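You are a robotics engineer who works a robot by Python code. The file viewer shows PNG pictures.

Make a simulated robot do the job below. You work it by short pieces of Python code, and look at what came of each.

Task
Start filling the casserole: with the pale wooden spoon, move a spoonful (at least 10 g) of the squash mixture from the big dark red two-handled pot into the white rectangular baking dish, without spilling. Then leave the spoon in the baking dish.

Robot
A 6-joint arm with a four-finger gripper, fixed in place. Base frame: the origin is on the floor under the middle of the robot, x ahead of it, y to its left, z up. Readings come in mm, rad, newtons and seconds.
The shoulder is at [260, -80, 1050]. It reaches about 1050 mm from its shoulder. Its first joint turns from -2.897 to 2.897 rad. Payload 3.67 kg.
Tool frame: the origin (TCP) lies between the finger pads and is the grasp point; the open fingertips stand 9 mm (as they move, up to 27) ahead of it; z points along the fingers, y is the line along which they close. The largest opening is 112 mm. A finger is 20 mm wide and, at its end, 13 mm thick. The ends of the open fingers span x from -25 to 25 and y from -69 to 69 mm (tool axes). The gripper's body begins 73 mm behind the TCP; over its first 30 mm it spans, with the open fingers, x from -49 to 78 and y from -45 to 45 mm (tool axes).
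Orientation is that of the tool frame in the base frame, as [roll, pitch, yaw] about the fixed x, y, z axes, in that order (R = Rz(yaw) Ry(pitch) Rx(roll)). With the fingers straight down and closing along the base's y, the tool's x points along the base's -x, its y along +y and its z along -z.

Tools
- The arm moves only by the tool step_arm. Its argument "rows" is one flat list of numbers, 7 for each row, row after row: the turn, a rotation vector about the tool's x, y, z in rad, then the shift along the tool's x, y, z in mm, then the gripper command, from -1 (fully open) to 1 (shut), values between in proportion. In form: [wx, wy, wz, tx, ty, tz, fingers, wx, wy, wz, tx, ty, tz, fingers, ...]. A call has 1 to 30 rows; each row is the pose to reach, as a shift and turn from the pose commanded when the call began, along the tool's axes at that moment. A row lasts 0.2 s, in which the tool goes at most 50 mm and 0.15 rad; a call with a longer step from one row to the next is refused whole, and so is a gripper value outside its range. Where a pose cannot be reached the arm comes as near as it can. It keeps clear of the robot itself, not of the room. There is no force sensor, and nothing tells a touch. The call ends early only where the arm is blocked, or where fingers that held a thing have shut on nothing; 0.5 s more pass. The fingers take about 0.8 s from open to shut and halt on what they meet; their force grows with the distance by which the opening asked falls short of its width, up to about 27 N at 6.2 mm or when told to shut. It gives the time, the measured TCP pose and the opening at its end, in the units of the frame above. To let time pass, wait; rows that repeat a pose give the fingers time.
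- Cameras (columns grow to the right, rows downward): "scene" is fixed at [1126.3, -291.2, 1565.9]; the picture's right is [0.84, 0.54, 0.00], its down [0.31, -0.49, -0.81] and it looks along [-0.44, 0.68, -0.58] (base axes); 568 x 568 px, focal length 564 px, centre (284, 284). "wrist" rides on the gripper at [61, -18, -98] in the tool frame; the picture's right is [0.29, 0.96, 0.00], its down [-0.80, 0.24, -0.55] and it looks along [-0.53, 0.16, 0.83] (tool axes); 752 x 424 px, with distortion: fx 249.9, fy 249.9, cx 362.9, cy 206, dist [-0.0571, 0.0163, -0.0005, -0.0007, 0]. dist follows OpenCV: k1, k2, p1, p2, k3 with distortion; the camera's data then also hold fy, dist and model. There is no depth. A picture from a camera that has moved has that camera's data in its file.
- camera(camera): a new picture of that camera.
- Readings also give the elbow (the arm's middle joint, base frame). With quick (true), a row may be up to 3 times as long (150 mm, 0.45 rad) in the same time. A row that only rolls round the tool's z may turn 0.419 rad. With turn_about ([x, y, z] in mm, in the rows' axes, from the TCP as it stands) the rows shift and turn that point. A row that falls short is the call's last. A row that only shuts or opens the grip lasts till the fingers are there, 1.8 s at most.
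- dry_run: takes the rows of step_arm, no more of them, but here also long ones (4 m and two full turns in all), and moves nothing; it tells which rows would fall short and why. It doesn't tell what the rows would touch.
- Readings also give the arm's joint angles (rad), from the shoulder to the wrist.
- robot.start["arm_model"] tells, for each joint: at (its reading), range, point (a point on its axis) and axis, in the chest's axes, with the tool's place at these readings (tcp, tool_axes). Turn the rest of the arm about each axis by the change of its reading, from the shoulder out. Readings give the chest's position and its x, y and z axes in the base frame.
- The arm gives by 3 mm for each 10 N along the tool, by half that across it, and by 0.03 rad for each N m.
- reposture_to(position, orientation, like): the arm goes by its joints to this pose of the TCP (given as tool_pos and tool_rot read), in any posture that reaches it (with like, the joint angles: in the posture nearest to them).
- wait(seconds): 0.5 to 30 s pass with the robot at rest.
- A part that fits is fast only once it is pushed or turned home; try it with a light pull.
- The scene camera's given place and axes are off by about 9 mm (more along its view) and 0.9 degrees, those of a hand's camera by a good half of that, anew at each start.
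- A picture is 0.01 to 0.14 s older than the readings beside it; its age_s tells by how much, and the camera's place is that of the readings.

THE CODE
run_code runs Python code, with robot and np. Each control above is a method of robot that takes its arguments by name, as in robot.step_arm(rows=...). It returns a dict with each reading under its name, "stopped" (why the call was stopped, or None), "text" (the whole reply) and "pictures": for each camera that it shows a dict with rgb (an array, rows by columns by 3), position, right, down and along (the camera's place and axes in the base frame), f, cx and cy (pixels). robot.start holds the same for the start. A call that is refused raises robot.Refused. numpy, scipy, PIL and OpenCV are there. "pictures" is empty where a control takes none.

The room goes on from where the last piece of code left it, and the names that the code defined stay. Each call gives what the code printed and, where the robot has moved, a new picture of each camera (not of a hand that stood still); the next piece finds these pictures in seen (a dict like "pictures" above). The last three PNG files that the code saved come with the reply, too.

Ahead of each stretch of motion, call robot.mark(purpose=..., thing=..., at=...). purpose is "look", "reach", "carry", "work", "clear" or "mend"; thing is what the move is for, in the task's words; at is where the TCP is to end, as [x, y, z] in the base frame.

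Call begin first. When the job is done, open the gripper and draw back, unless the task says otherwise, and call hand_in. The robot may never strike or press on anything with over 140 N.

Request:
begin()

```text
The code runs in /workdir/runs/start0.
t: 0.0
tool_pos: [592.1, 91.6, 1177.4]
tool_rot: [3.141, -0.001, -3.141]
width: 112.1
joint angles: [-0.665, -0.113, 0.0, 1.951, 0.0, 1.304, 0.663]
elbow: [253.6, -85.6, 1475.7]
chest position: [261.0, -0.5, 1048.5]
chest axes: [[1.0, 0.0, -0.0013], [0.0, 1.0, 0.0], [0.0013, 0.0, 1.0]]
at 0 s; pictures: scene, wrist
```

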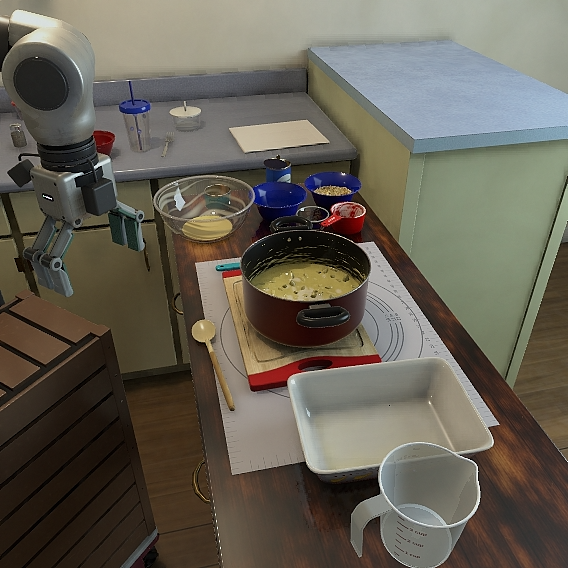

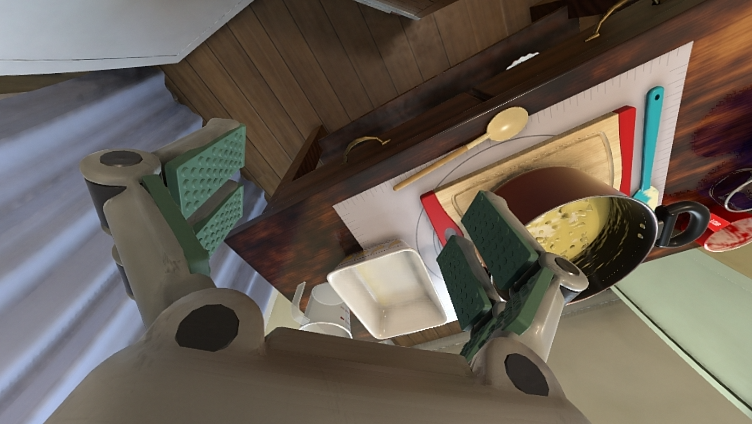

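```python
import numpy as np, cv2
from PIL import Image
s=robot.start
for k,v in s.items():
    if k!='pictures': print(k, v)
for c,p in s['pictures'].items():
    print(c,{k:v for k,v in p.items() if k!='rgb'})
def crop(p,box,sc,name):
    im=Image.fromarray(p['rgb']).crop(box); im=im.resize((int(im.width*sc),int(im.height*sc)),Image.LANCZOS); im.save(name)
S0=s['pictures']['scene'];W0=s['pictures']['wrist']
crop(S0,(160,200,400,440),4,'a.png')
crop(W0,(370,60,730,320),3,'b.png')
crop(S0,(270,330,510,568),4,'c.png')
```

```text
stopped None
text t: 0.0
tool_pos: [592.1, 91.6, 1177.4]
tool_rot: [3.141, -0.001, -3.141]
width: 112.1
joint angles: [-0.665, -0.113, 0.0, 1.951, 0.0, 1.304, 0.663]
elbow: [253.6, -85.6, 1475.7]
chest position: [261.0, -0.5, 1048.5]
chest axes: [[1.0, 0.0, -0.0013], [0.0, 1.0, 0.0], [0.0013, 0.0, 1.0]]
t 0.0
tool_pos [592.1, 91.6, 1177.4]
tool_rot [3.141, -0.001, -3.141]
width 112.1
joint angles [-0.665, -0.113, 0.0, 1.951, 0.0, 1.304, 0.663]
elbow [253.6, -85.6, 1475.7]
chest position [261.0, -0.5, 1048.5]
chest axes [[1.0, 0.0, -0.0013], [0.0, 1.0, 0.0], [0.0013, 0.0, 1.0]]
arm_model {'at': [-0.66427, -0.1138, 0.0, 1.95198, 0.0, 1.30289, 0.66375], 'range': [[-2.86234, 2.86234], [-1.46608, 2.05949], [0.0, 0.0], [0.03491, 2.56563], [-2.86234, 2.86234], [-2.00713, 2.00713], [-3.00197, 3.00197]], 'point': [[-1.1, -80.0, -148.9], [-1.3, -80.0, 1.1], [-12.9, -88.9, 127.5], [-8.4, -85.1, 426.9], [91.3, -7.0, 433.9], [328.0, 90.7, 366.6], [328.1, 90.7, 296.6]], 'axis': [[0.0013, 0.0, -1.0], [-0.6165, 0.7873, -0.0008], [0.0, 0.0, 0.0], [-0.6165, 0.7873, -0.0008], [0.7597, 0.5946, -0.2632], [-0.6165, 0.7873, -0.0009], [0.0017, 0.0002, -1.0]], 'slides': [False, False, False, False, False, False, False], 'tcp': [328.4, 90.7, 130.1], 'tool_axes': [[-1.0,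 -0.0006, -0.0017], [-0.0006, 1.0, 0.0002], [0.0017, 0.0002, -1.0]]}
scene {'position': array([1126.3, -291.2, 1565.9]), 'right': array([0.8426, 0.5386, 0.    ]), 'down': array([ 0.3148, -0.4925, -0.8114]), 'along': array([-0.437 ,  0.6836, -0.5846]), 'f': 564.3, 'cx': 284.0, 'cy': 284.0, 'age_s': 0.081}
wrist {'position': array([ 530.9,   74.8, 1276.9]), 'right': array([-0.2897,  0.9571, -0.    ]), 'down': array([0.7972, 0.2413, 0.5534]), 'along': array([ 0.5297,  0.1603, -0.8329]), 'f': 249.9, 'cx': 362.9, 'cy': 206.0, 'fy': 249.9, 'dist': array([-0.0571,  0.0163, -0.0005, -0.0007,  0.    ]), 'model': 'radial', 'age_s': 0.025}
at 0 s; pictures: a.png, b.png, c.png
```

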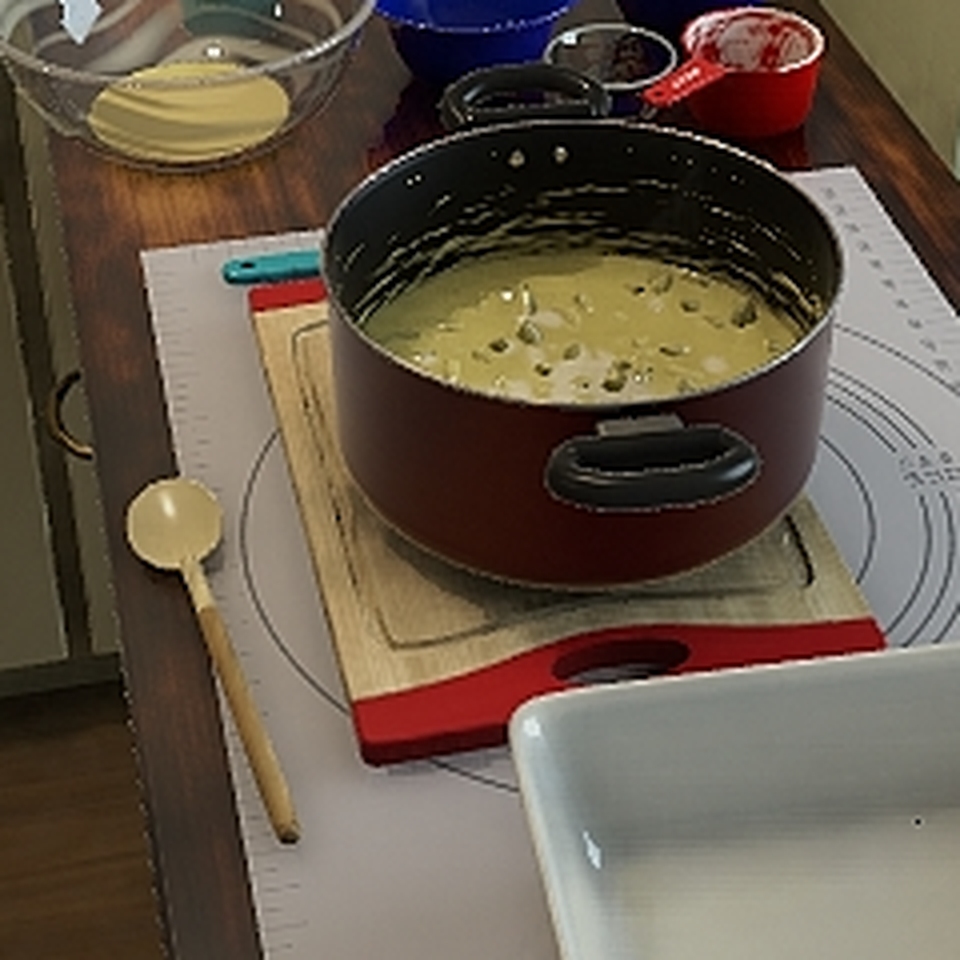

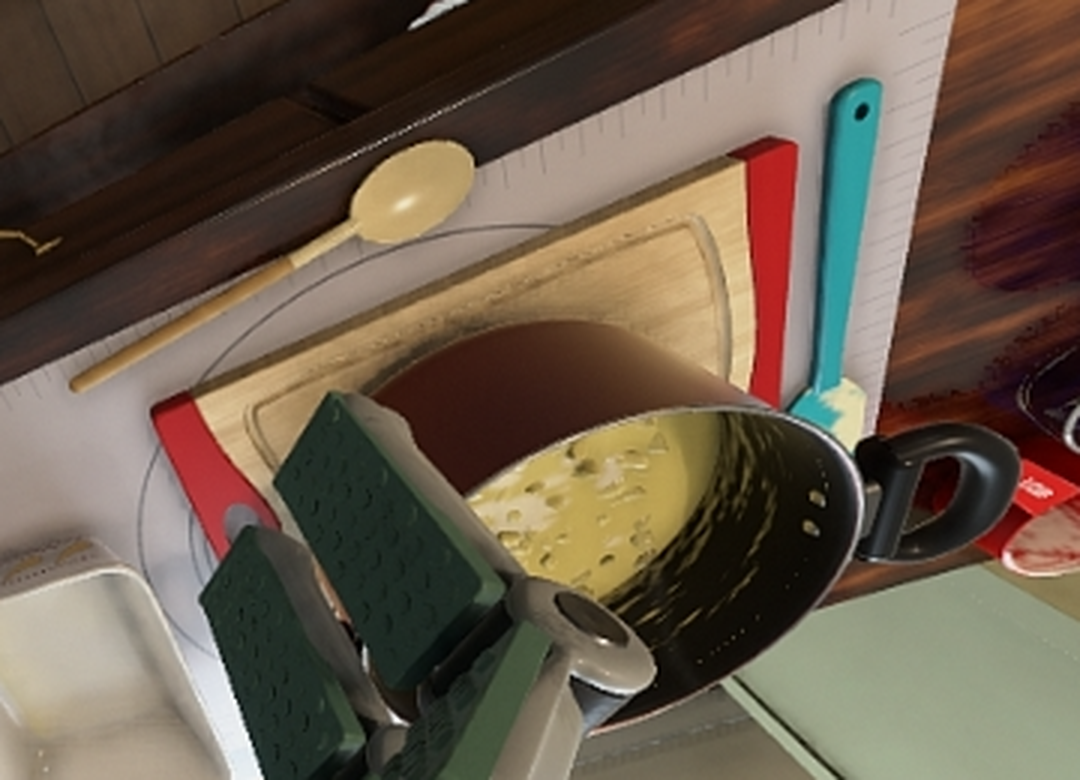

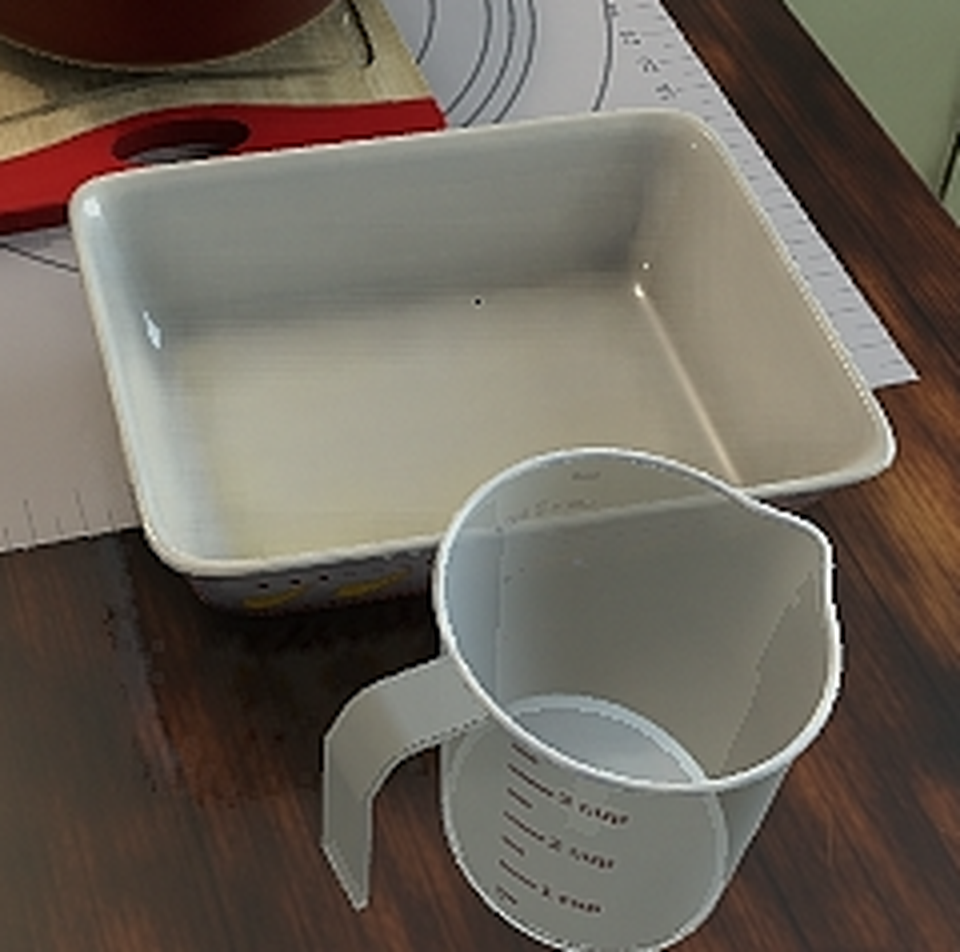

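```python
from scipy.spatial.transform import Rotation as Rot
from scipy.optimize import least_squares
np.set_printoptions(precision=3,suppress=True,linewidth=150)
def ray(p,u,v):
    if 'dist' in p:
        K=np.array([[p['f'],0,p['cx']],[0,p.get('fy',p['f']),p['cy']],[0,0,1.]])
        xy=cv2.undistortPointsIter(np.array([[[u,v]]],float),K,np.array(p['dist'],float),None,None,(3,100,1e-9))[0,0]
    else: xy=np.array([(u-p['cx'])/p['f'],(v-p['cy'])/p['f']])
    d=xy[0]*np.array(p['right'])+xy[1]*np.array(p['down'])+np.array(p['along'])
    return np.array(p['position'],float),d/np.linalg.norm(d)
def proj(p,X):
    X=np.atleast_2d(X)-p['position']
    M=np.array([p['right'],p['down'],p['along']])
    c=X@M.T; x=c[:,0]/c[:,2]; y=c[:,1]/c[:,2]
    if 'dist' in p:
        k1,k2,p1,p2,k3=p['dist']; r2=x*x+y*y; g=1+k1*r2+k2*r2*r2+k3*r2**3
        x,y=x*g+2*p1*x*y+p2*(r2+2*x*x), y*g+p1*(r2+2*y*y)+2*p2*x*y
    return np.c_[p['f']*x+p['cx'],p.get('fy',p['f'])*y+p['cy']]
def tri(*obs):
    A=np.zeros((3,3));b=np.zeros(3);R=[]
    for p,u,v in obs:
        o,d=ray(p,u,v);P=np.eye(3)-np.outer(d,d);A+=P;b+=P@o;R.append((P,o))
    X=np.linalg.solve(A,b)
    return X,[round(float(np.linalg.norm(P@(X-o))),1) for P,o in R]
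def onz(p,u,v,z):
    o,d=ray(p,u,v);return o+d*(z-o[2])/d[2]
a=lambda x,y:(S0,160+x/4-.5,200+y/4-.5)
b=lambda x,y:(W0,370+x/3-.5,60+y/3-.5)
c=lambda x,y:(S0,270+x/4-.5,330+y/4-.5)
for n,o in dict(handle_end=(a(290,835),b(73,386)),neck=(a(188,563),b(353,226)),joint=(a(205,607),b(292,263)),bowlc=(a(174,523),b(413,191)),tip=(a(168,479),b(470,160)),
 matcorner=(a(141,251),(W0,693,41)),mat2=((S0,232,474.5),(W0,332,206)),spat=(a(240,266),b(862,111)),board1=(a(362,745),b(152,408)),board2=(a(249,291),b(795,143)),rivet=(a(517,157),b(817,497)),rivet2=(a(560,153),b(810,527))).items():
    print(n,*tri(*o))
```

```text
handle_end [726.524 187.93  880.023] [6.0, 6.0]
neck [588.921 294.956 881.642] [7.8, 7.8]
joint [616.713 272.595 884.791] [7.2, 7.2]
bowlc [563.009 316.538 878.95 ] [8.3, 8.3]
tip [540.418 337.818 879.381] [6.6, 6.6]
matcorner [395.205 491.398 878.765] [10.6, 10.6]
mat2 [799.634  90.066 876.476] [5.5, 5.5]
spat [462.577 495.372 891.869] [11.3, 11.3]
board1 [724.761 238.749 885.24 ] [5.2, 5.2]
board2 [483.488 476.456 893.221] [10.6, 10.6]
rivet [619.859 521.59  996.624] [9.1, 9.1]
rivet2 [635.657 536.088 996.504] [8.9, 8.9]
at 0 s; pictures: none, as the robot has not moved
```

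```python
def gcrop(p,box,sc,name,step=10,pts=None):
    from PIL import ImageDraw
    im=Image.fromarray(p['rgb']).crop(box); im=im.resize((int(im.width*sc),int(im.height*sc)),Image.BICUBIC)
    d=ImageDraw.Draw(im)
    for u in range((box[0]//step+1)*step,box[2],step):
        x=(u+.5-box[0])*sc; d.line([x,0,x,8],fill=(0,255,0)); d.text((x+2,8),str(u),fill=(0,255,0))
    for v in range((box[1]//step+1)*step,box[3],step):
        y=(v+.5-box[1])*sc; d.line([0,y,8,y],fill=(0,255,0)); d.text((10,y-5),str(v),fill=(0,255,0))
    if pts is not None:
        for u,v in pts:
            x=(u+.5-box[0])*sc;y=(v+.5-box[1])*sc; d.ellipse([x-1.5,y-1.5,x+1.5,y+1.5],fill=(255,0,255))
    im.save(name)
gcrop(S0,(0,130,170,310),6,'a.png')
gcrop(S0,(225,205,385,360),6,'b.png')
gcrop(W0,(380,90,540,210),7,'c.png')
for n,(u,v) in dict(l=(240.5,266),r=(370.5,268),t=(301,229.5),b=(305,301)).items(): print(n,onz(S0,u,v,1010))
for n,(x,y) in dict(a=(72,185),b=(700,108),c=(895,470),d=(165,575)).items(): print(n,onz(*c(x,y),940))
```

```text
l [ 616.888  363.273 1010.   ]
r [ 812.746  481.015 1010.   ]
t [ 640.916  529.515 1010.   ]
b [ 764.709  337.503 1010.   ]
a [793.847 238.908 940.   ]
b [983.737 411.631 940.   ]
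c [1100.605  275.153  940.   ]
d [913.35  106.206 940.   ]
at 0 s; pictures: a.png, b.png, c.png
```

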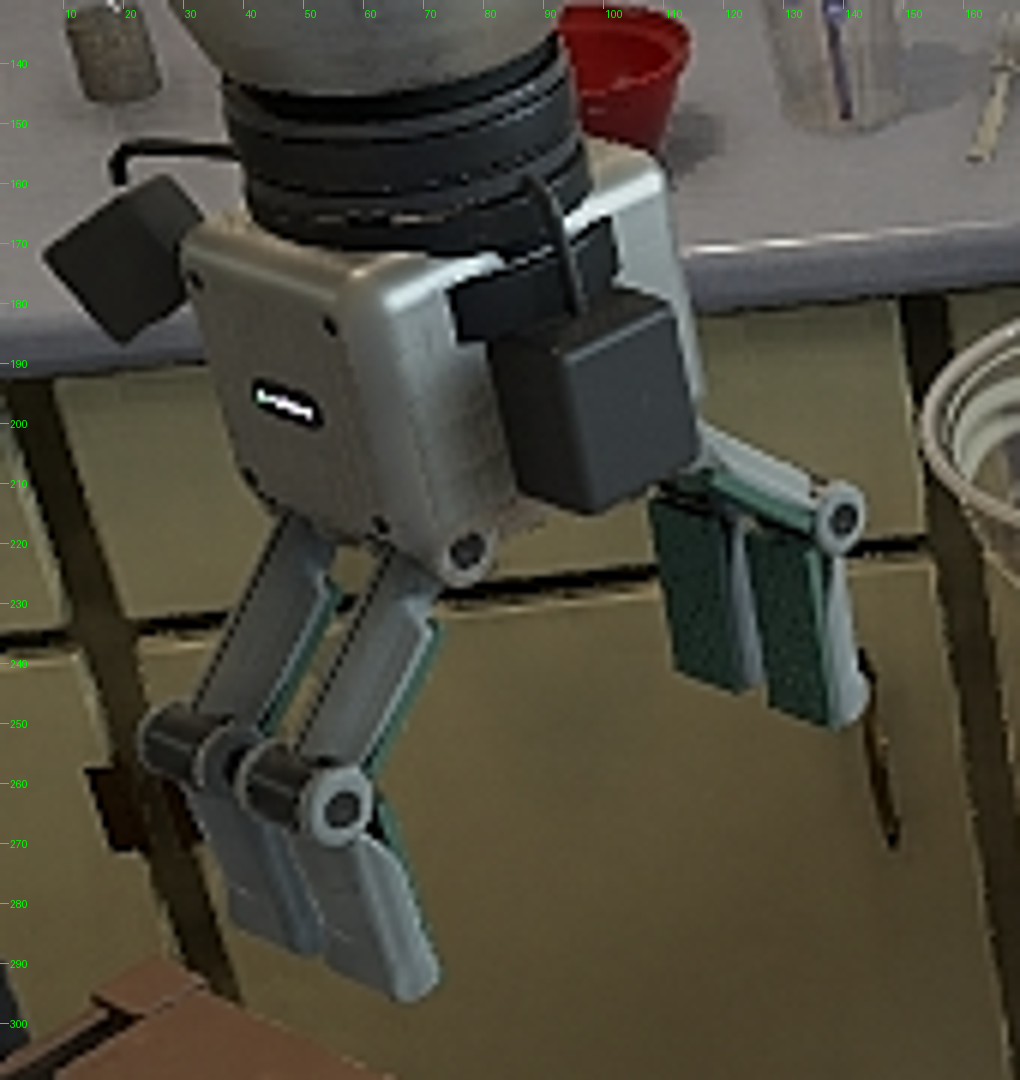

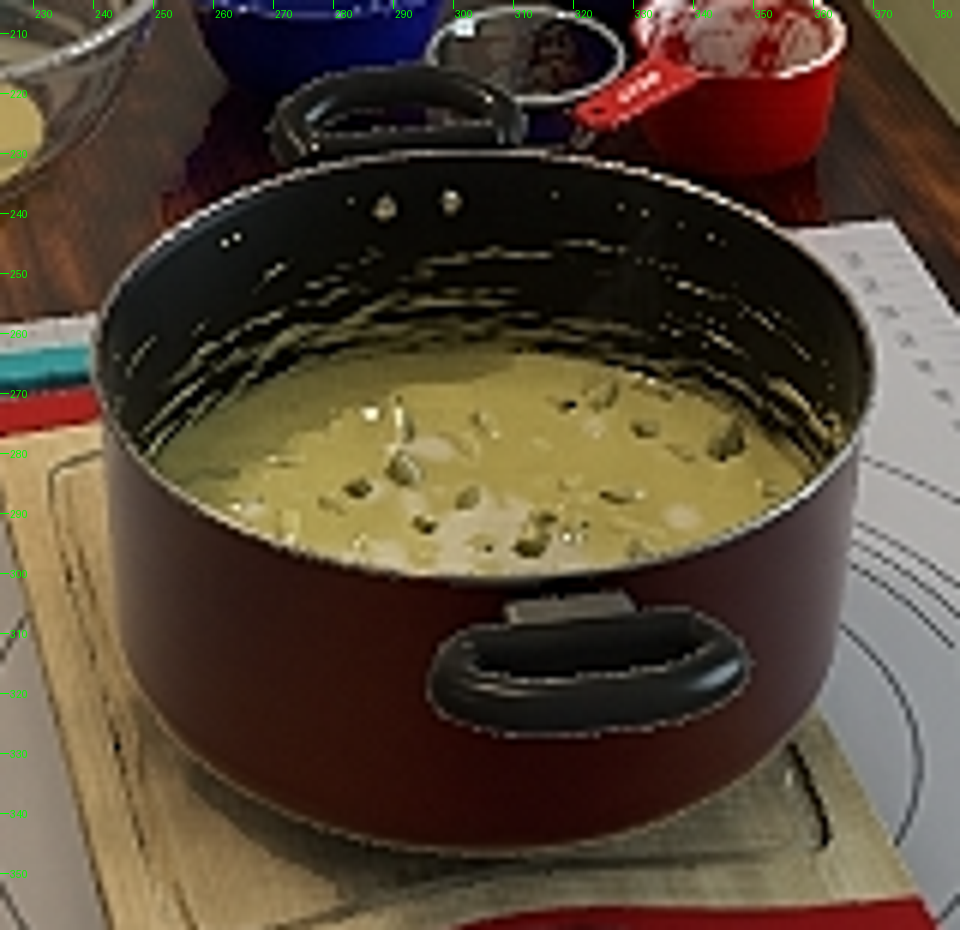

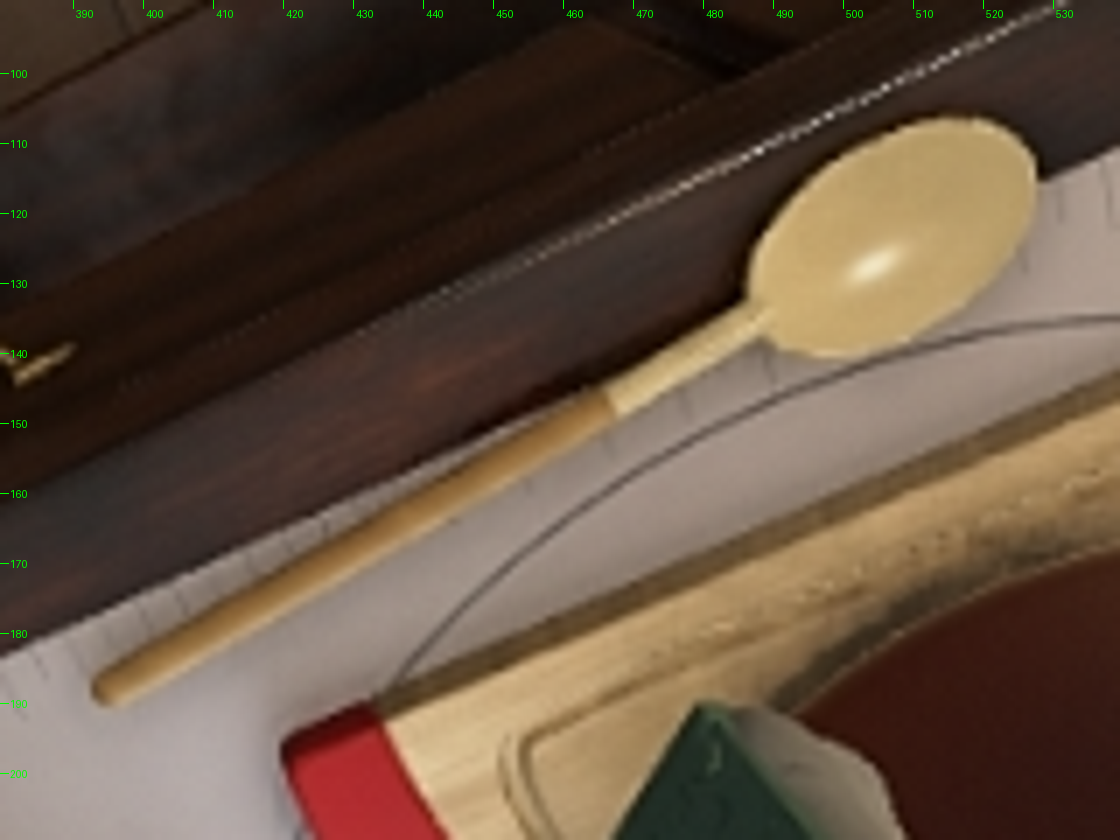

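```python
def RofRPY(r): return Rot.from_euler('xyz',r).as_matrix()
def Rt(az,pitch=0,roll=0):
    # az: azimuth of -x_tool (toward the bowl), pitch: bowl down, roll: about the handle (deg)
    return Rot.from_euler('ZYX',[az,pitch,roll],degrees=True).as_matrix()@np.diag([-1.,1,-1])
cmd={'p':np.array(s['tool_pos']),'R':RofRPY(s['tool_rot']),'g':-1.}
def gcmd(w): return float(np.clip(1-2*w/112.,-1,1))
def mkrows(poses):
    rows=[]
    for p,R,g in poses:
        rows+=list(Rot.from_matrix(cmd['R'].T@R).as_rotvec())+list(cmd['R'].T@(np.array(p)-cmd['p']))+[g]
    return [float(x) for x in rows]
def steps(poses):
    P=[(cmd['p'],cmd['R'],0)]+list(poses)
    return max(np.linalg.norm(np.array(P[i+1][0])-P[i][0]) for i in range(len(poses))),max(Rot.from_matrix(P[i][1].T@P[i+1][1]).magnitude() for i in range(len(poses)))
log=[s]
def go(poses):
    r=robot.step_arm(rows=mkrows(poses))
    cmd.update(p=np.array(poses[-1][0],float),R=poses[-1][1],g=poses[-1][2])
    log.append(r)
    print(r['text']); print('stopped',r['stopped'],'err',np.array(r['tool_pos'])-cmd['p'],Rot.from_matrix(RofRPY(r['tool_rot'])@cmd['R'].T).as_rotvec())
    return r
def ease(t,k=.25):
    # trapezoid speed
    v=1/(1-k)
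    return v*t*t/(2*k) if t<k else (1-v*(1-t)**2/(2*k) if t>1-k else v*(t-k/2))
def line(p1,R1,g1,n,p0=None,R0=None,g0=None):
    p0=cmd['p'] if p0 is None else p0;R0=cmd['R'] if R0 is None else R0;g0=cmd['g'] if g0 is None else g0
    w=Rot.from_matrix(R0.T@R1).as_rotvec()
    return [(p0+(np.array(p1)-p0)*e,R0@Rot.from_rotvec(w*e).as_matrix(),g0+(g1-g0)*e) for e in [ease((i+1)/n) for i in range(n)]]
P=line([674,228,1050],Rt(141),gcmd(42),23)
print(steps(P)); d=robot.dry_run(rows=mkrows(P)); print(d['text'])
robot.mark(purpose='reach',thing='pale wooden spoon',at=[674,228,903])
r=go(P)
```

```text
(np.float64(11.815757068502661), 0.14262736277021926)
every row is in reach
t: 5.7
tool_pos: [671.5, 228.1, 1052.3]
tool_rot: [3.137, -0.001, -0.681]
width: 44.0
joint angles: [-0.778, 0.297, 0.0, 1.798, -0.003, 1.049, -1.679]
elbow: [375.1, 35.1, 1443.5]
joints allow a turn about the tool's z of: [4.712, -1.222]
chest position: [261.2, -0.1, 1048.5]
chest axes: [[1.0, 0.0, -0.0014], [0.0, 1.0, -0.0004], [0.0014, 0.0004, 1.0]]
stopped None err [-2.5  0.1  2.3] [-0.004  0.002 -0.   ]
at 6 s; pictures: scene, wrist
```

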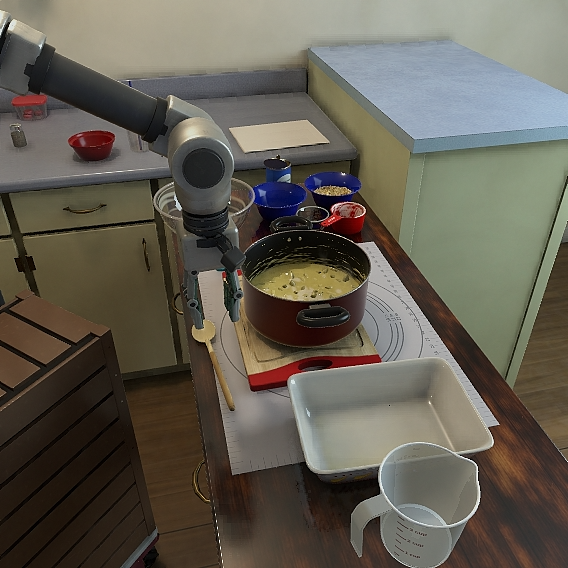

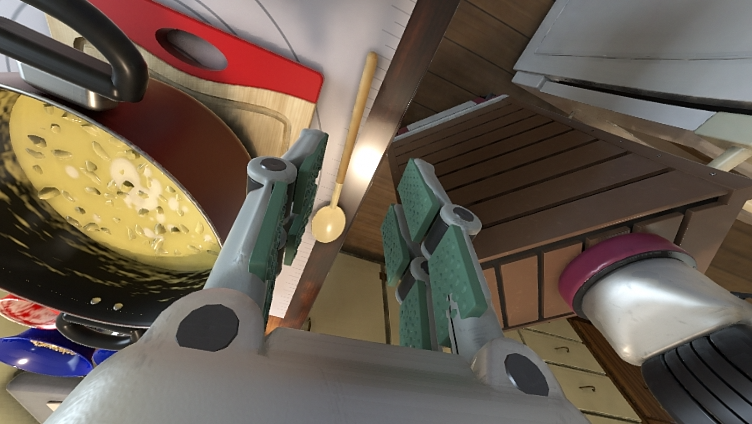

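```python
S1=seen['scene'];W1=seen['wrist'];r1=r
print({k:v for k,v in W1.items() if k!='rgb'})
gcrop(W1,(260,40,460,260),5,'a.png')
gcrop(W1,(0,70,250,340),4,'b.png')
gcrop(S1,(160,230,300,420),6,'c.png')
```

```text
{'position': array([ 729.5,  205.4, 1150.7]), 'right': array([-0.381, -0.925,  0.003]), 'down': array([-0.77 ,  0.319,  0.552]), 'along': array([-0.511,  0.208, -0.834]), 'f': 249.9, 'cx': 362.9, 'cy': 206.0, 'fy': 249.9, 'dist': array([-0.057,  0.016, -0.001, -0.001,  0.   ]), 'model': 'radial', 'age_s': 0.048}
at 6 s; pictures: a.png, b.png, c.png
```

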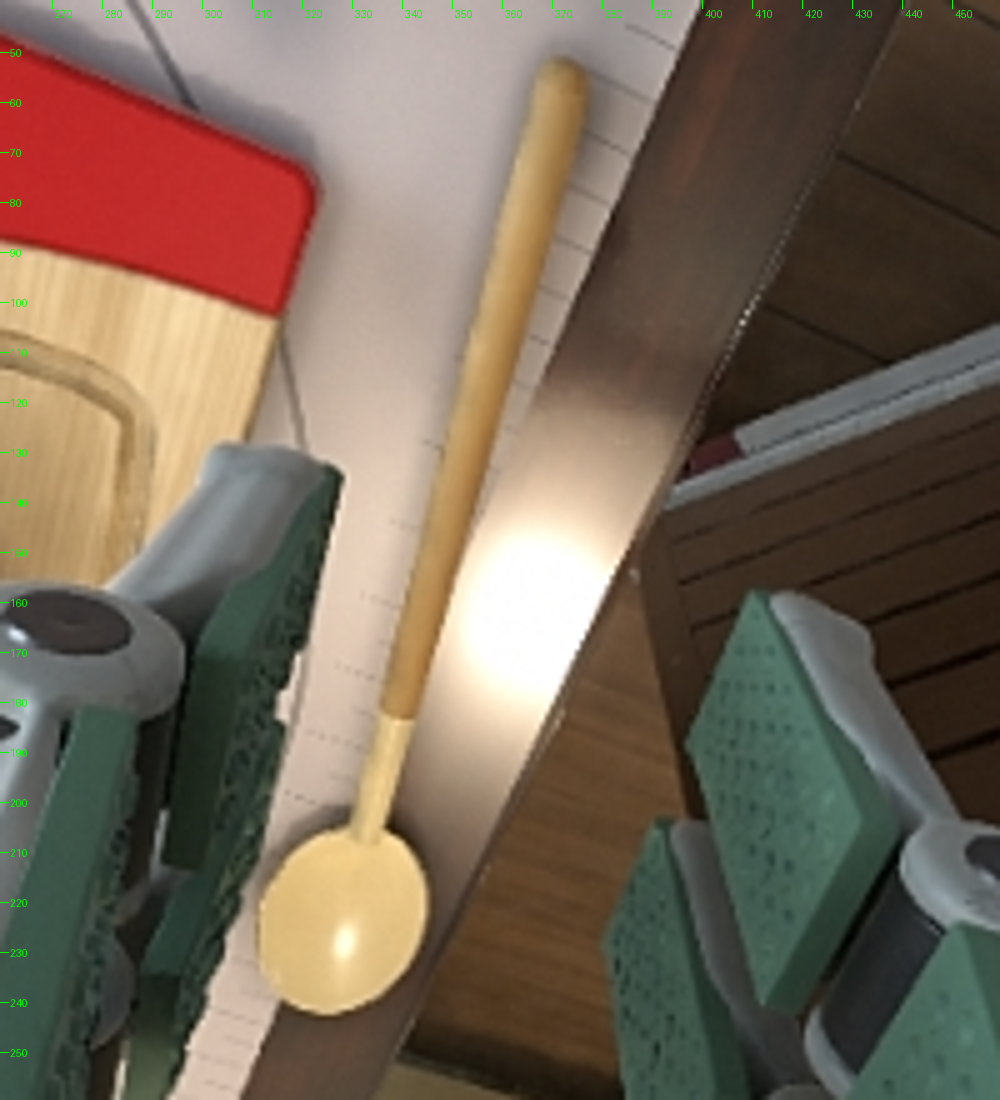

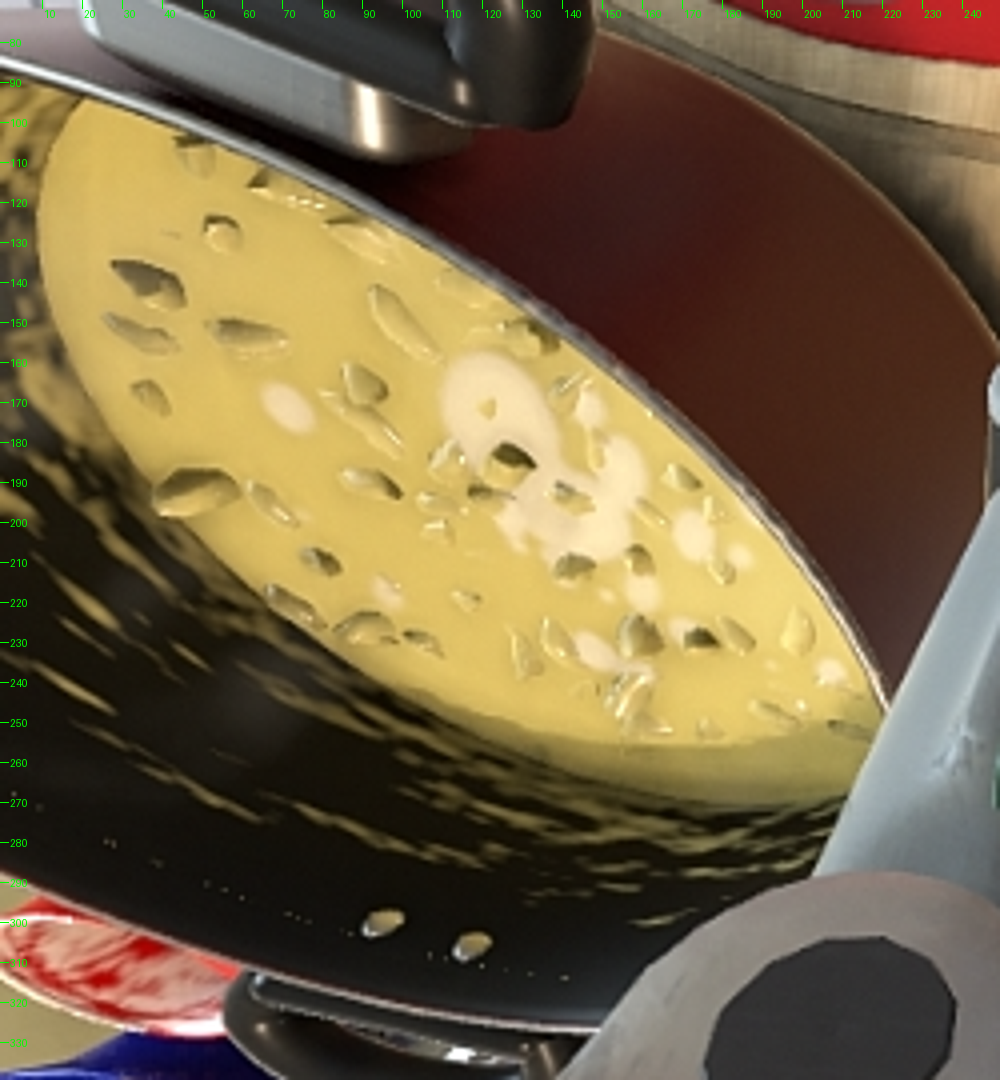

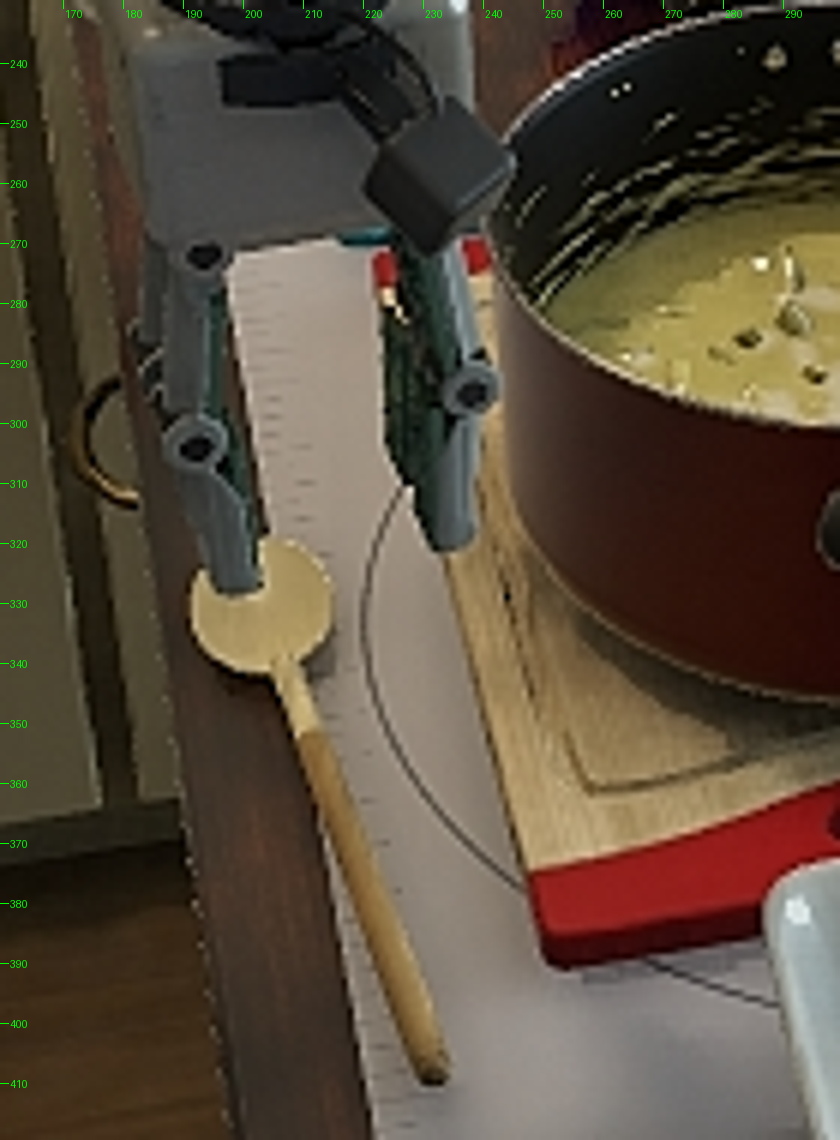

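```python
gcrop(W0,(420,170,680,410),4,'a.png')
gcrop(W0,(70,100,290,360),4,'b.png')
gcrop(W1,(370,145,570,410),4,'c.png')
```

```text
at 6 s; pictures: a.png, b.png, c.png
```

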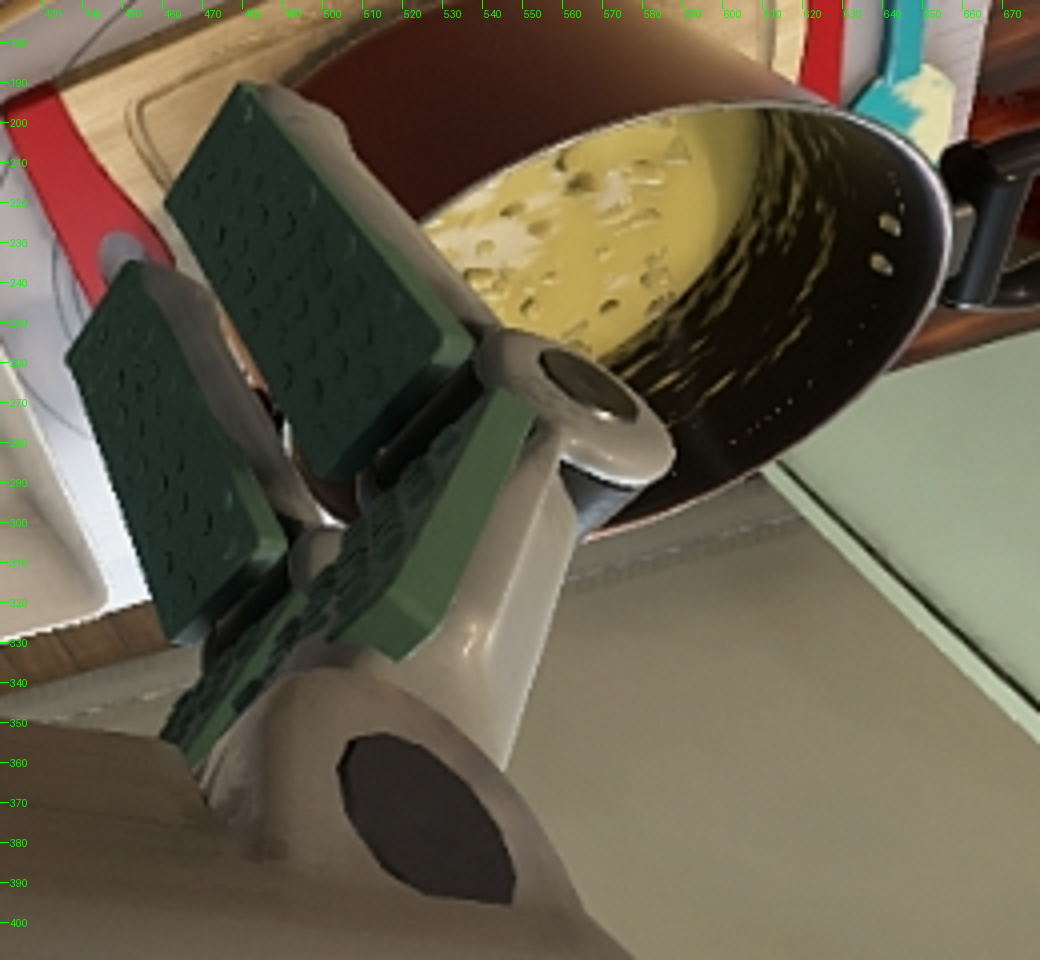

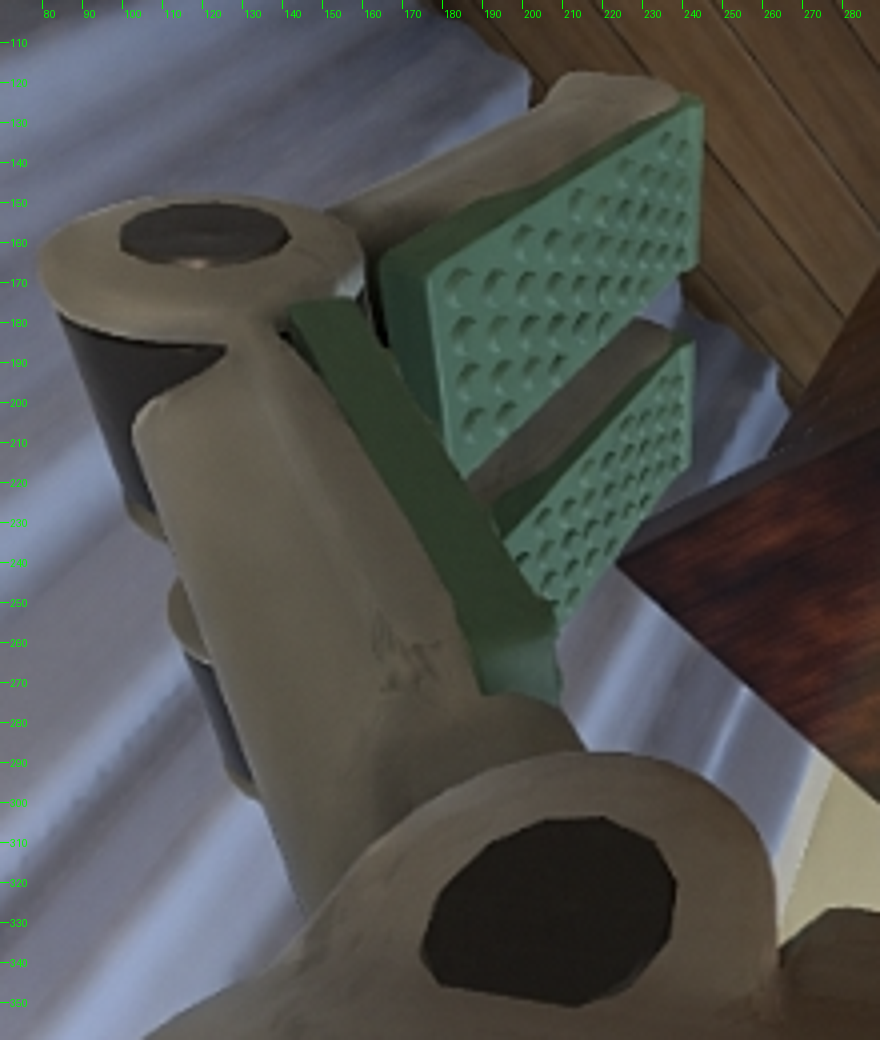

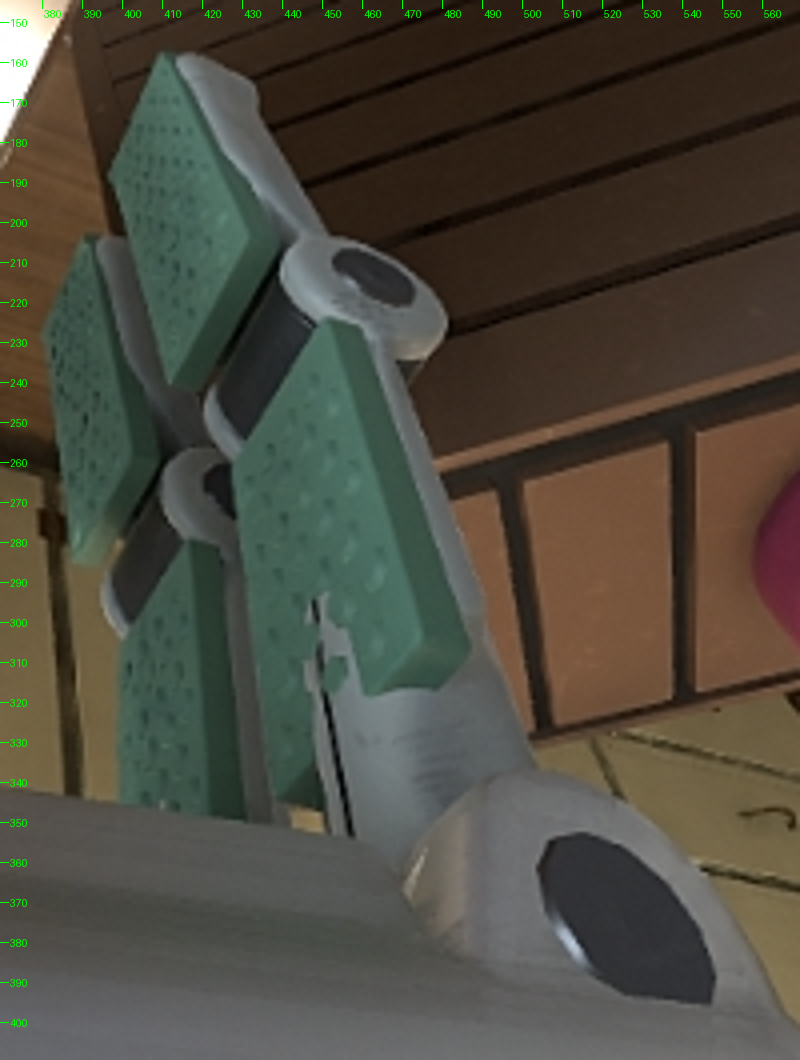

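```python
def adj(p,e):
    q=dict(p);M=np.array([p['right'],p['down'],p['along']]).T
    q['position']=np.array(p['position'])+M@e[:3]
    M2=M@Rot.from_rotvec(e[3:6]).as_matrix()
    q['right'],q['down'],q['along']=M2.T
    return q
views={'S':S0,'W0':W0,'W1':W1}
tool={0:(np.array(s['tool_pos']),RofRPY(s['tool_rot'])),1:(np.array(r1['tool_pos']),RofRPY(r1['tool_rot']))}
def px(box,sc): return lambda x,y:(box[0]+x/sc-.5,box[1]+y/sc-.5)
s1=px((160,230),6);sp=px((225,205),6);sg=px((0,130),6);w0s=px((380,90),7);w1s=px((260,40),5);w1p=px((0,70),4);w0r=px((420,170),4);w0l=px((70,100),4);w1r=px((370,145),4);sa=px((160,200),4);wb=px((370,60),3)
F={'end':{'S':s1(433,1068),'W0':w0s(109,688),'W1':w1s(562,84)},
 'joint':{'S':s1(312,733),'W0':w0s(613,404),'W1':w1s(398,712)},
 'neck':{'S':s1(283,662),'W0':w0s(762,316),'W1':w1s(368,836)},
 'bowl':{'S':s1(261,605),'W0':w0s(893,238),'W1':w1s(344,922)},
 'redjoin':{'S':s1(531,873),'W0':w0s(383,722),'W1':w1s(278,318)},
 'groove':{'S':s1(589,788),'W0':w0s(524,745),'W1':w1s(133,412)},
 'riv1':{'S':sp(386,207),'W0':w0r(890,224),'W1':w1p(472,945)},
 'riv2':{'S':sp(451,202),'W0':w0r(880,263),'W1':w1p(383,922)},
 'ch1':{'S':sp(359,487),'W0':w0r(562,162),'W1':w1p(699,637)},
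 'ch2':{'S':sp(402,470),'W0':w0r(581,181),'W1':w1p(641,636)},
 'ch3':{'S':sp(568,404),'W0':w0r(609,306),'W1':w1p(321,561)},
 'ch4':{'S':sp(531,546),'W1':w1p(513,458)},
 'wh':{'S':sp(681,516),'W1':w1p(288,406)},
 'ch5':{'S':sp(425,524),'W1':w1p(638,559)},
 'mat1':{'S':sa(141,251),'W0':(693,41)},'mat2':{'S':(232,474.5),'W0':(332,206)},'spat':{'S':sa(240,266),'W0':wb(862,111)},
 'redjoin2':{'S':sa(254,312),'W0':wb(746,160)}}
# gripper params: pivot x,y,z ; knuckle x ; knuckle y offset from pad ; link length ; tip offset ; pad xo, xi
def gp(g,kind,w,sx,sy):
    pvx,pvy,pvz,kx,ko,L,tl,xo,xi,yo=g
    ky=w/2+ko;kz=pvz+np.sqrt(L*L-(ky-pvy)**2)
    if kind=='pv':return np.array([sx*pvx,sy*pvy,pvz])
    if kind=='kn':return np.array([sx*kx,sy*ky,kz])
    if kind=='to':return np.array([sx*xo,sy*(w/2+yo),kz+tl])
    if kind=='ti':return np.array([sx*xi,sy*(w/2+yo),kz+tl])
G=[('W0',0,'pv',112.1,1,-1,w0l(551,911)),('W0',0,'pv',112.1,1,1,w0r(427,819)),('W0',0,'kn',112.1,1,-1,w0l(205,234)),('W0',0,'kn',112.1,1,1,w0r(588,385)),
('W0',0,'to',112.1,1,-1,w0l(702,101)),('W0',0,'ti',112.1,1,-1,w0l(698,265)),('W0',0,'ti',112.1,-1,-1,w0l(694,340)),('W0',0,'to',112.1,-1,-1,w0l(690,464)),
('W0',0,'to',112.1,1,1,w0r(239,86)),('W0',0,'ti',112.1,1,1,w0r(164,207)),('W0',0,'ti',112.1,-1,1,w0r(126,263)),('W0',0,'to',112.1,-1,1,w0r(65,359)),
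('W1',1,'to',44,1,1,w1r(163,54)),('W1',1,'ti',44,1,1,w1r(109,177)),('W1',1,'ti',44,-1,1,w1r(85,238)),('W1',1,'to',44,-1,1,w1r(43,333)),('W1',1,'kn',44,1,1,w1r(374,276)),('W1',1,'kn',44,1,-1,w1s(70,622)),('W1',1,'to',44,1,-1,w1s(343,474)),
('S',1,'pv',44,1,1,s1(204,256)),('S',1,'kn',44,1,1,s1(197,447)),('S',1,'kn',44,1,-1,s1(473,389)),
('S',0,'pv',112.1,-1,-1,sg(467,551)),('S',0,'kn',112.1,-1,-1,sg(341,808)),('S',0,'kn',112.1,-1,1,sg(842,514)),('S',0,'to',112.1,-1,1,sg(829,727)),('S',0,'to',112.1,1,1,sg(675,668))]
def solve():
    names=list(F);g0=np.array([30,33,-70,25,13,55,40,24.5,4.5,0.])
    X0=np.array([tri(*[(views[k],*uv) for k,uv in F[n].items()])[0] for n in names])
    wk=[k for k in views if k!='S']
    def unpack(x):
        es,ew,g=x[:6],x[6:12],x[12:22];ep=x[22:22+6*len(wk)].reshape(-1,6);X=x[22+6*len(wk):].reshape(-1,3)
        V={'S':adj(S0,es)};Vg={'S':V['S']}
        for k,e in zip(wk,ep): V[k]=adj(views[k],ew+e);Vg[k]=adj(views[k],ew)
        return es,ew,g,ep,X,V,Vg
    def res(x,pr=False):
        es,ew,g,ep,X,V,Vg=unpack(x);R=[]
        for n,P in zip(names,X):
            rr=[(proj(V[k],P)[0]-uv) for k,uv in F[n].items()]
            if pr: print(n,P.round(1),np.array(rr).round(1).tolist())
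            R+=[q/(.5 if k=='S' else .8) for q,k in zip(rr,F[n])]
        for k,t,kind,w,sx,sy,uv in G:
            q=proj(Vg[k],tool[t][0]+tool[t][1]@gp(g,kind,w,sx,sy))[0]-uv
            if pr and np.abs(q).max()>1: print(k,kind,w,sx,sy,q.round(1))
            R.append(q/(.7 if k=='S' else 1.2))
        R+=[es[:3]/np.array([6,6,9]),es[3:]/.012,ew[:3]/4,ew[3:]/.007,(ep[:,:3]/.6).ravel(),(ep[:,3:]/.002).ravel(),(g-g0)/np.array([10,10,10,5,10,10,10,.5,1,.5]),[(gp(g,'to',112.1,1,1)[2]-8.7)/.6]]
        return np.concatenate(R)
    o=least_squares(res,np.r_[np.zeros(12),g0,np.zeros(6*len(wk)),X0.ravel()],loss='soft_l1',x_scale='jac')
    res(o.x,True);es,ew,g,ep,X,V,Vg=unpack(o.x);print(o.cost,'es',es,'ew',ew,'g',g,'ep',ep)
    return es,ew,g,dict(zip(names,X)),V
es,ew,g,X,V=solve()
for w in (112,60,44,30,20,10,0): print(w,gp(g,'to',w,1,1))
```

```text
code7:31: RuntimeWarning: invalid value encountered in sqrt
  ky=w/2+ko;kz=pvz+np.sqrt(L*L-(ky-pvy)**2)
end [721.1 195.3 874.3] [[0.4, -0.0], [0.6, -0.2], [0.7, -0.0]]
joint [613.  281.2 879.5] [[0.0, 0.1], [0.4, 0.3], [0.3, 0.1]]
neck [583.5 304.2 878.3] [[-0.0, -0.1], [0.2, -0.0], [0.1, -0.4]]
bowl [558.9 324.2 876.2] [[0.0, -0.0], [-0.2, -0.1], [-0.1, 0.1]]
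redjoin [705.6 264.1 883. ] [[-0.1, -0.1], [0.4, -0.3], [-0.0, -0.5]]
groove [700.9 301.  884.5] [[-0.2, -0.0], [-0.2, -0.2], [-0.3, -0.1]]
riv1 [617.  545.1 986.7] [[-0.2, -0.2], [-0.3, -0.7], [-0.4, -0.1]]
riv2 [633.5 560.2 986.1] [[-0.3, -0.1], [-0.1, -0.6], [-0.4, -0.3]]
ch1 [653.8 468.6 928.7] [[0.0, 0.3], [0.4, 0.6], [0.1, 0.2]]
ch2 [660.3 485.4 928. ] [[0.1, 0.3], [0.4, 0.8], [0.3, 0.2]]
ch3 [710.1 523.6 950.7] [[4.0, 0.0], [-0.9, 3.2], [0.8, 8.5]]
ch4 [717.5 470.2 928.4] [[-0.1, 0.3], [-0.2, 0.2]]
wh [750.9 510.9 928.5] [[-0.0, 0.0], [-0.0, 0.0]]
ch5 [680.9 465.5 926.9] [[0.0, -0.1], [0.1, -0.1]]
mat1 [384.6 513.3 868.5] [[0.0, -0.1], [-0.1, -0.1]]
mat2 [795.7  92.3 871.2] [[0.1, -0.1], [-0.3, -0.3]]
spat [453.7 517.5 881.2] [[0.2, -0.7], [-0.6, -0.6]]
redjoin2 [490.4 480.7 882.8] [[-0.0, 0.1], [0.1, 0.1]]
W0 kn 112.1 1 1 [-1.9  0.8]
W0 to 112.1 1 -1 [-0.  1.]
W0 to 112.1 1 1 [-1.6  0.1]
W0 ti 112.1 1 1 [-1.7 -0. ]
W0 ti 112.1 -1 1 [-1.1  0.1]
W0 to 112.1 -1 1 [-1.1  0.1]
W1 to 44 1 1 [ 3.5 -0.6]
W1 ti 44 1 1 [ 3.7 -0.3]
W1 ti 44 -1 1 [ 3.4 -0.8]
W1 to 44 -1 1 [3.1 0.6]
W1 kn 44 1 1 [7.1 0.1]
W1 kn 44 1 -1 [ 4.2 -0.8]
W1 to 44 1 -1 [ 4.3 -0.4]
57.05942257581356 es [ -3.964   0.778 -16.547   0.01    0.013   0.01 ] ew [ 2.579 -5.068 -0.862  0.006 -0.004  0.002] g [ 26.684  27.887 -77.242  25.896  12.91   56.026  47.85   24.412   5.11   -0.295] ep [[ 0.006 -0.225  0.132  0.001 -0.001 -0.   ]
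 [ 0.31   0.177 -0.109 -0.     0.001 -0.001]]
112 [24.412 55.705  8.765]
60 [24.412 29.705 24.582]
44 [24.412 21.705 26.191]
30 [24.412 14.705 26.633]
20 [24.412  9.705 26.412]
10 [24.412  4.705 25.738]
0 [24.412 -0.295 24.594]
at 6 s; pictures: none, as the robot has not moved
```

```python
del F['ch3']
Gall=list(G);G=[q for q in Gall if not(q[1]==1 and q[2]!='pv')]
es,ew,g,X,V=solve()
def fitcirc(obs,x0,fixc=None):
    def res(x):
        c=x[:2] if fixc is None else fixc
        return np.array([np.linalg.norm(onz(V[k],*uv,x[2])[:2]-c)-x[3] for k,uv in obs])
    o=least_squares(res,x0);print(o.x,res(o.x).round(1));return o.x
rimobs=[('S',sp(*q)) for q in [(97,360),(150,252),(270,183),(450,150),(650,172),(790,240),(873,375),(800,497),(650,560),(480,580),(300,552),(160,478)]]+[('W1',w1p(*q)) for q in [(10,68),(200,127),(400,222),(600,367),(780,540),(880,700),(10,880),(200,952),(400,1007),(580,1028)]]+[('W0',w0r(*q)) for q in [(430,214),(560,143),(720,103),(860,122),(945,230),(885,372),(760,468),(600,534)]]
rim=fitcirc(rimobs,[700,440,1000,115])
surfobs=[('W1',w1p(*q)) for q in [(75,110),(37,220),(75,380),(170,520),(420,690),(560,755),(740,800),(830,797)]]+[('S',sp(*q)) for q in [(160,455),(250,388),(450,350),(640,375),(780,440)]]+[('W0',w0r(*q)) for q in [(757,130),(745,215),(690,292),(610,355)]]
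surf=fitcirc(surfobs,[700,440,930,112])
d=X['joint']-X['end'];print(np.degrees(np.arctan2(d[1],d[0])),np.linalg.norm(d),np.linalg.norm(X['bowl']-X['end']))
gcrop(W0,(310,225,470,350),6,'a.png')
```

```text
end [721.5 195.8 874.5] [[0.3, -0.0], [0.6, -0.2], [0.7, -0.0]]
joint [613.2 281.8 879.4] [[0.0, 0.2], [0.4, 0.3], [0.3, 0.1]]
neck [583.6 304.8 878. ] [[-0.0, -0.1], [0.3, -0.0], [0.1, -0.4]]
bowl [559.  324.8 875.9] [[0.0, 0.0], [-0.1, -0.0], [-0.0, 0.1]]
redjoin [705.9 264.6 883.2] [[-0.1, -0.1], [0.4, -0.2], [-0.0, -0.4]]
groove [701.2 301.5 884.7] [[-0.2, -0.0], [-0.2, -0.2], [-0.3, -0.1]]
riv1 [617.1 545.9 987. ] [[-0.0, -0.2], [-0.3, -0.5], [-0.2, 0.0]]
riv2 [633.6 561.1 986.4] [[-0.1, -0.2], [-0.1, -0.3], [-0.2, -0.2]]
ch1 [654.  469.3 928.9] [[0.1, 0.4], [0.3, 0.7], [0.3, 0.3]]
ch2 [660.5 486.  928.3] [[0.2, 0.3], [0.3, 1.0], [0.4, 0.3]]
ch4 [718.  470.1 929.3] [[-0.1, 0.3], [-0.2, 0.2]]
wh [751.3 510.8 929.4] [[-0.0, 0.1], [-0.1, 0.1]]
ch5 [681.5 465.3 927.9] [[0.0, -0.1], [0.1, -0.1]]
mat1 [384.1 514.3 867.8] [[0.0, -0.1], [-0.1, -0.1]]
mat2 [796.3  92.8 871.4] [[0.1, -0.1], [-0.2, -0.2]]
spat [453.3 518.5 880.7] [[0.2, -0.6], [-0.6, -0.6]]
redjoin2 [490.2 481.5 882.5] [[-0.1, 0.1], [0.1, 0.1]]
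12.69017202862725 es [ -4.052   0.102 -16.911   0.009   0.013   0.008] ew [ 2.325 -5.166 -1.068  0.005 -0.005  0.001] g [ 26.225  28.266 -77.134  26.227  12.954  55.497  48.168  24.597   5.095   0.039] ep [[ 0.211 -0.201  0.049  0.001  0.    -0.001]
 [ 0.304  0.038 -0.217 -0.     0.001 -0.   ]]
[ 701.521  465.996 1004.107  120.593] [-0.5 -1.2 -0.9 -0.   0.2 -2.2 -1.2  0.2 -0.1  1.5  1.8  0.8 -1.4 -0.4 -0.  -1.6 -0.9 -0.7 -0.3  0.3  0.4 -0.9  1.7  1.2  0.7 -1.  -0.9  2.8  2.
  0.7]
[702.024 468.088 924.373 117.895] [-2.6 -1.9  0.5  3.2 -6.3 -5.7 -0.6  0.8  1.5  3.5 -0.6 -1.5  1.3 -1.7  2.3  3.8  4.1]
141.55446218381593 138.3387577991399 207.48450398058088
at 6 s; pictures: a.png
```

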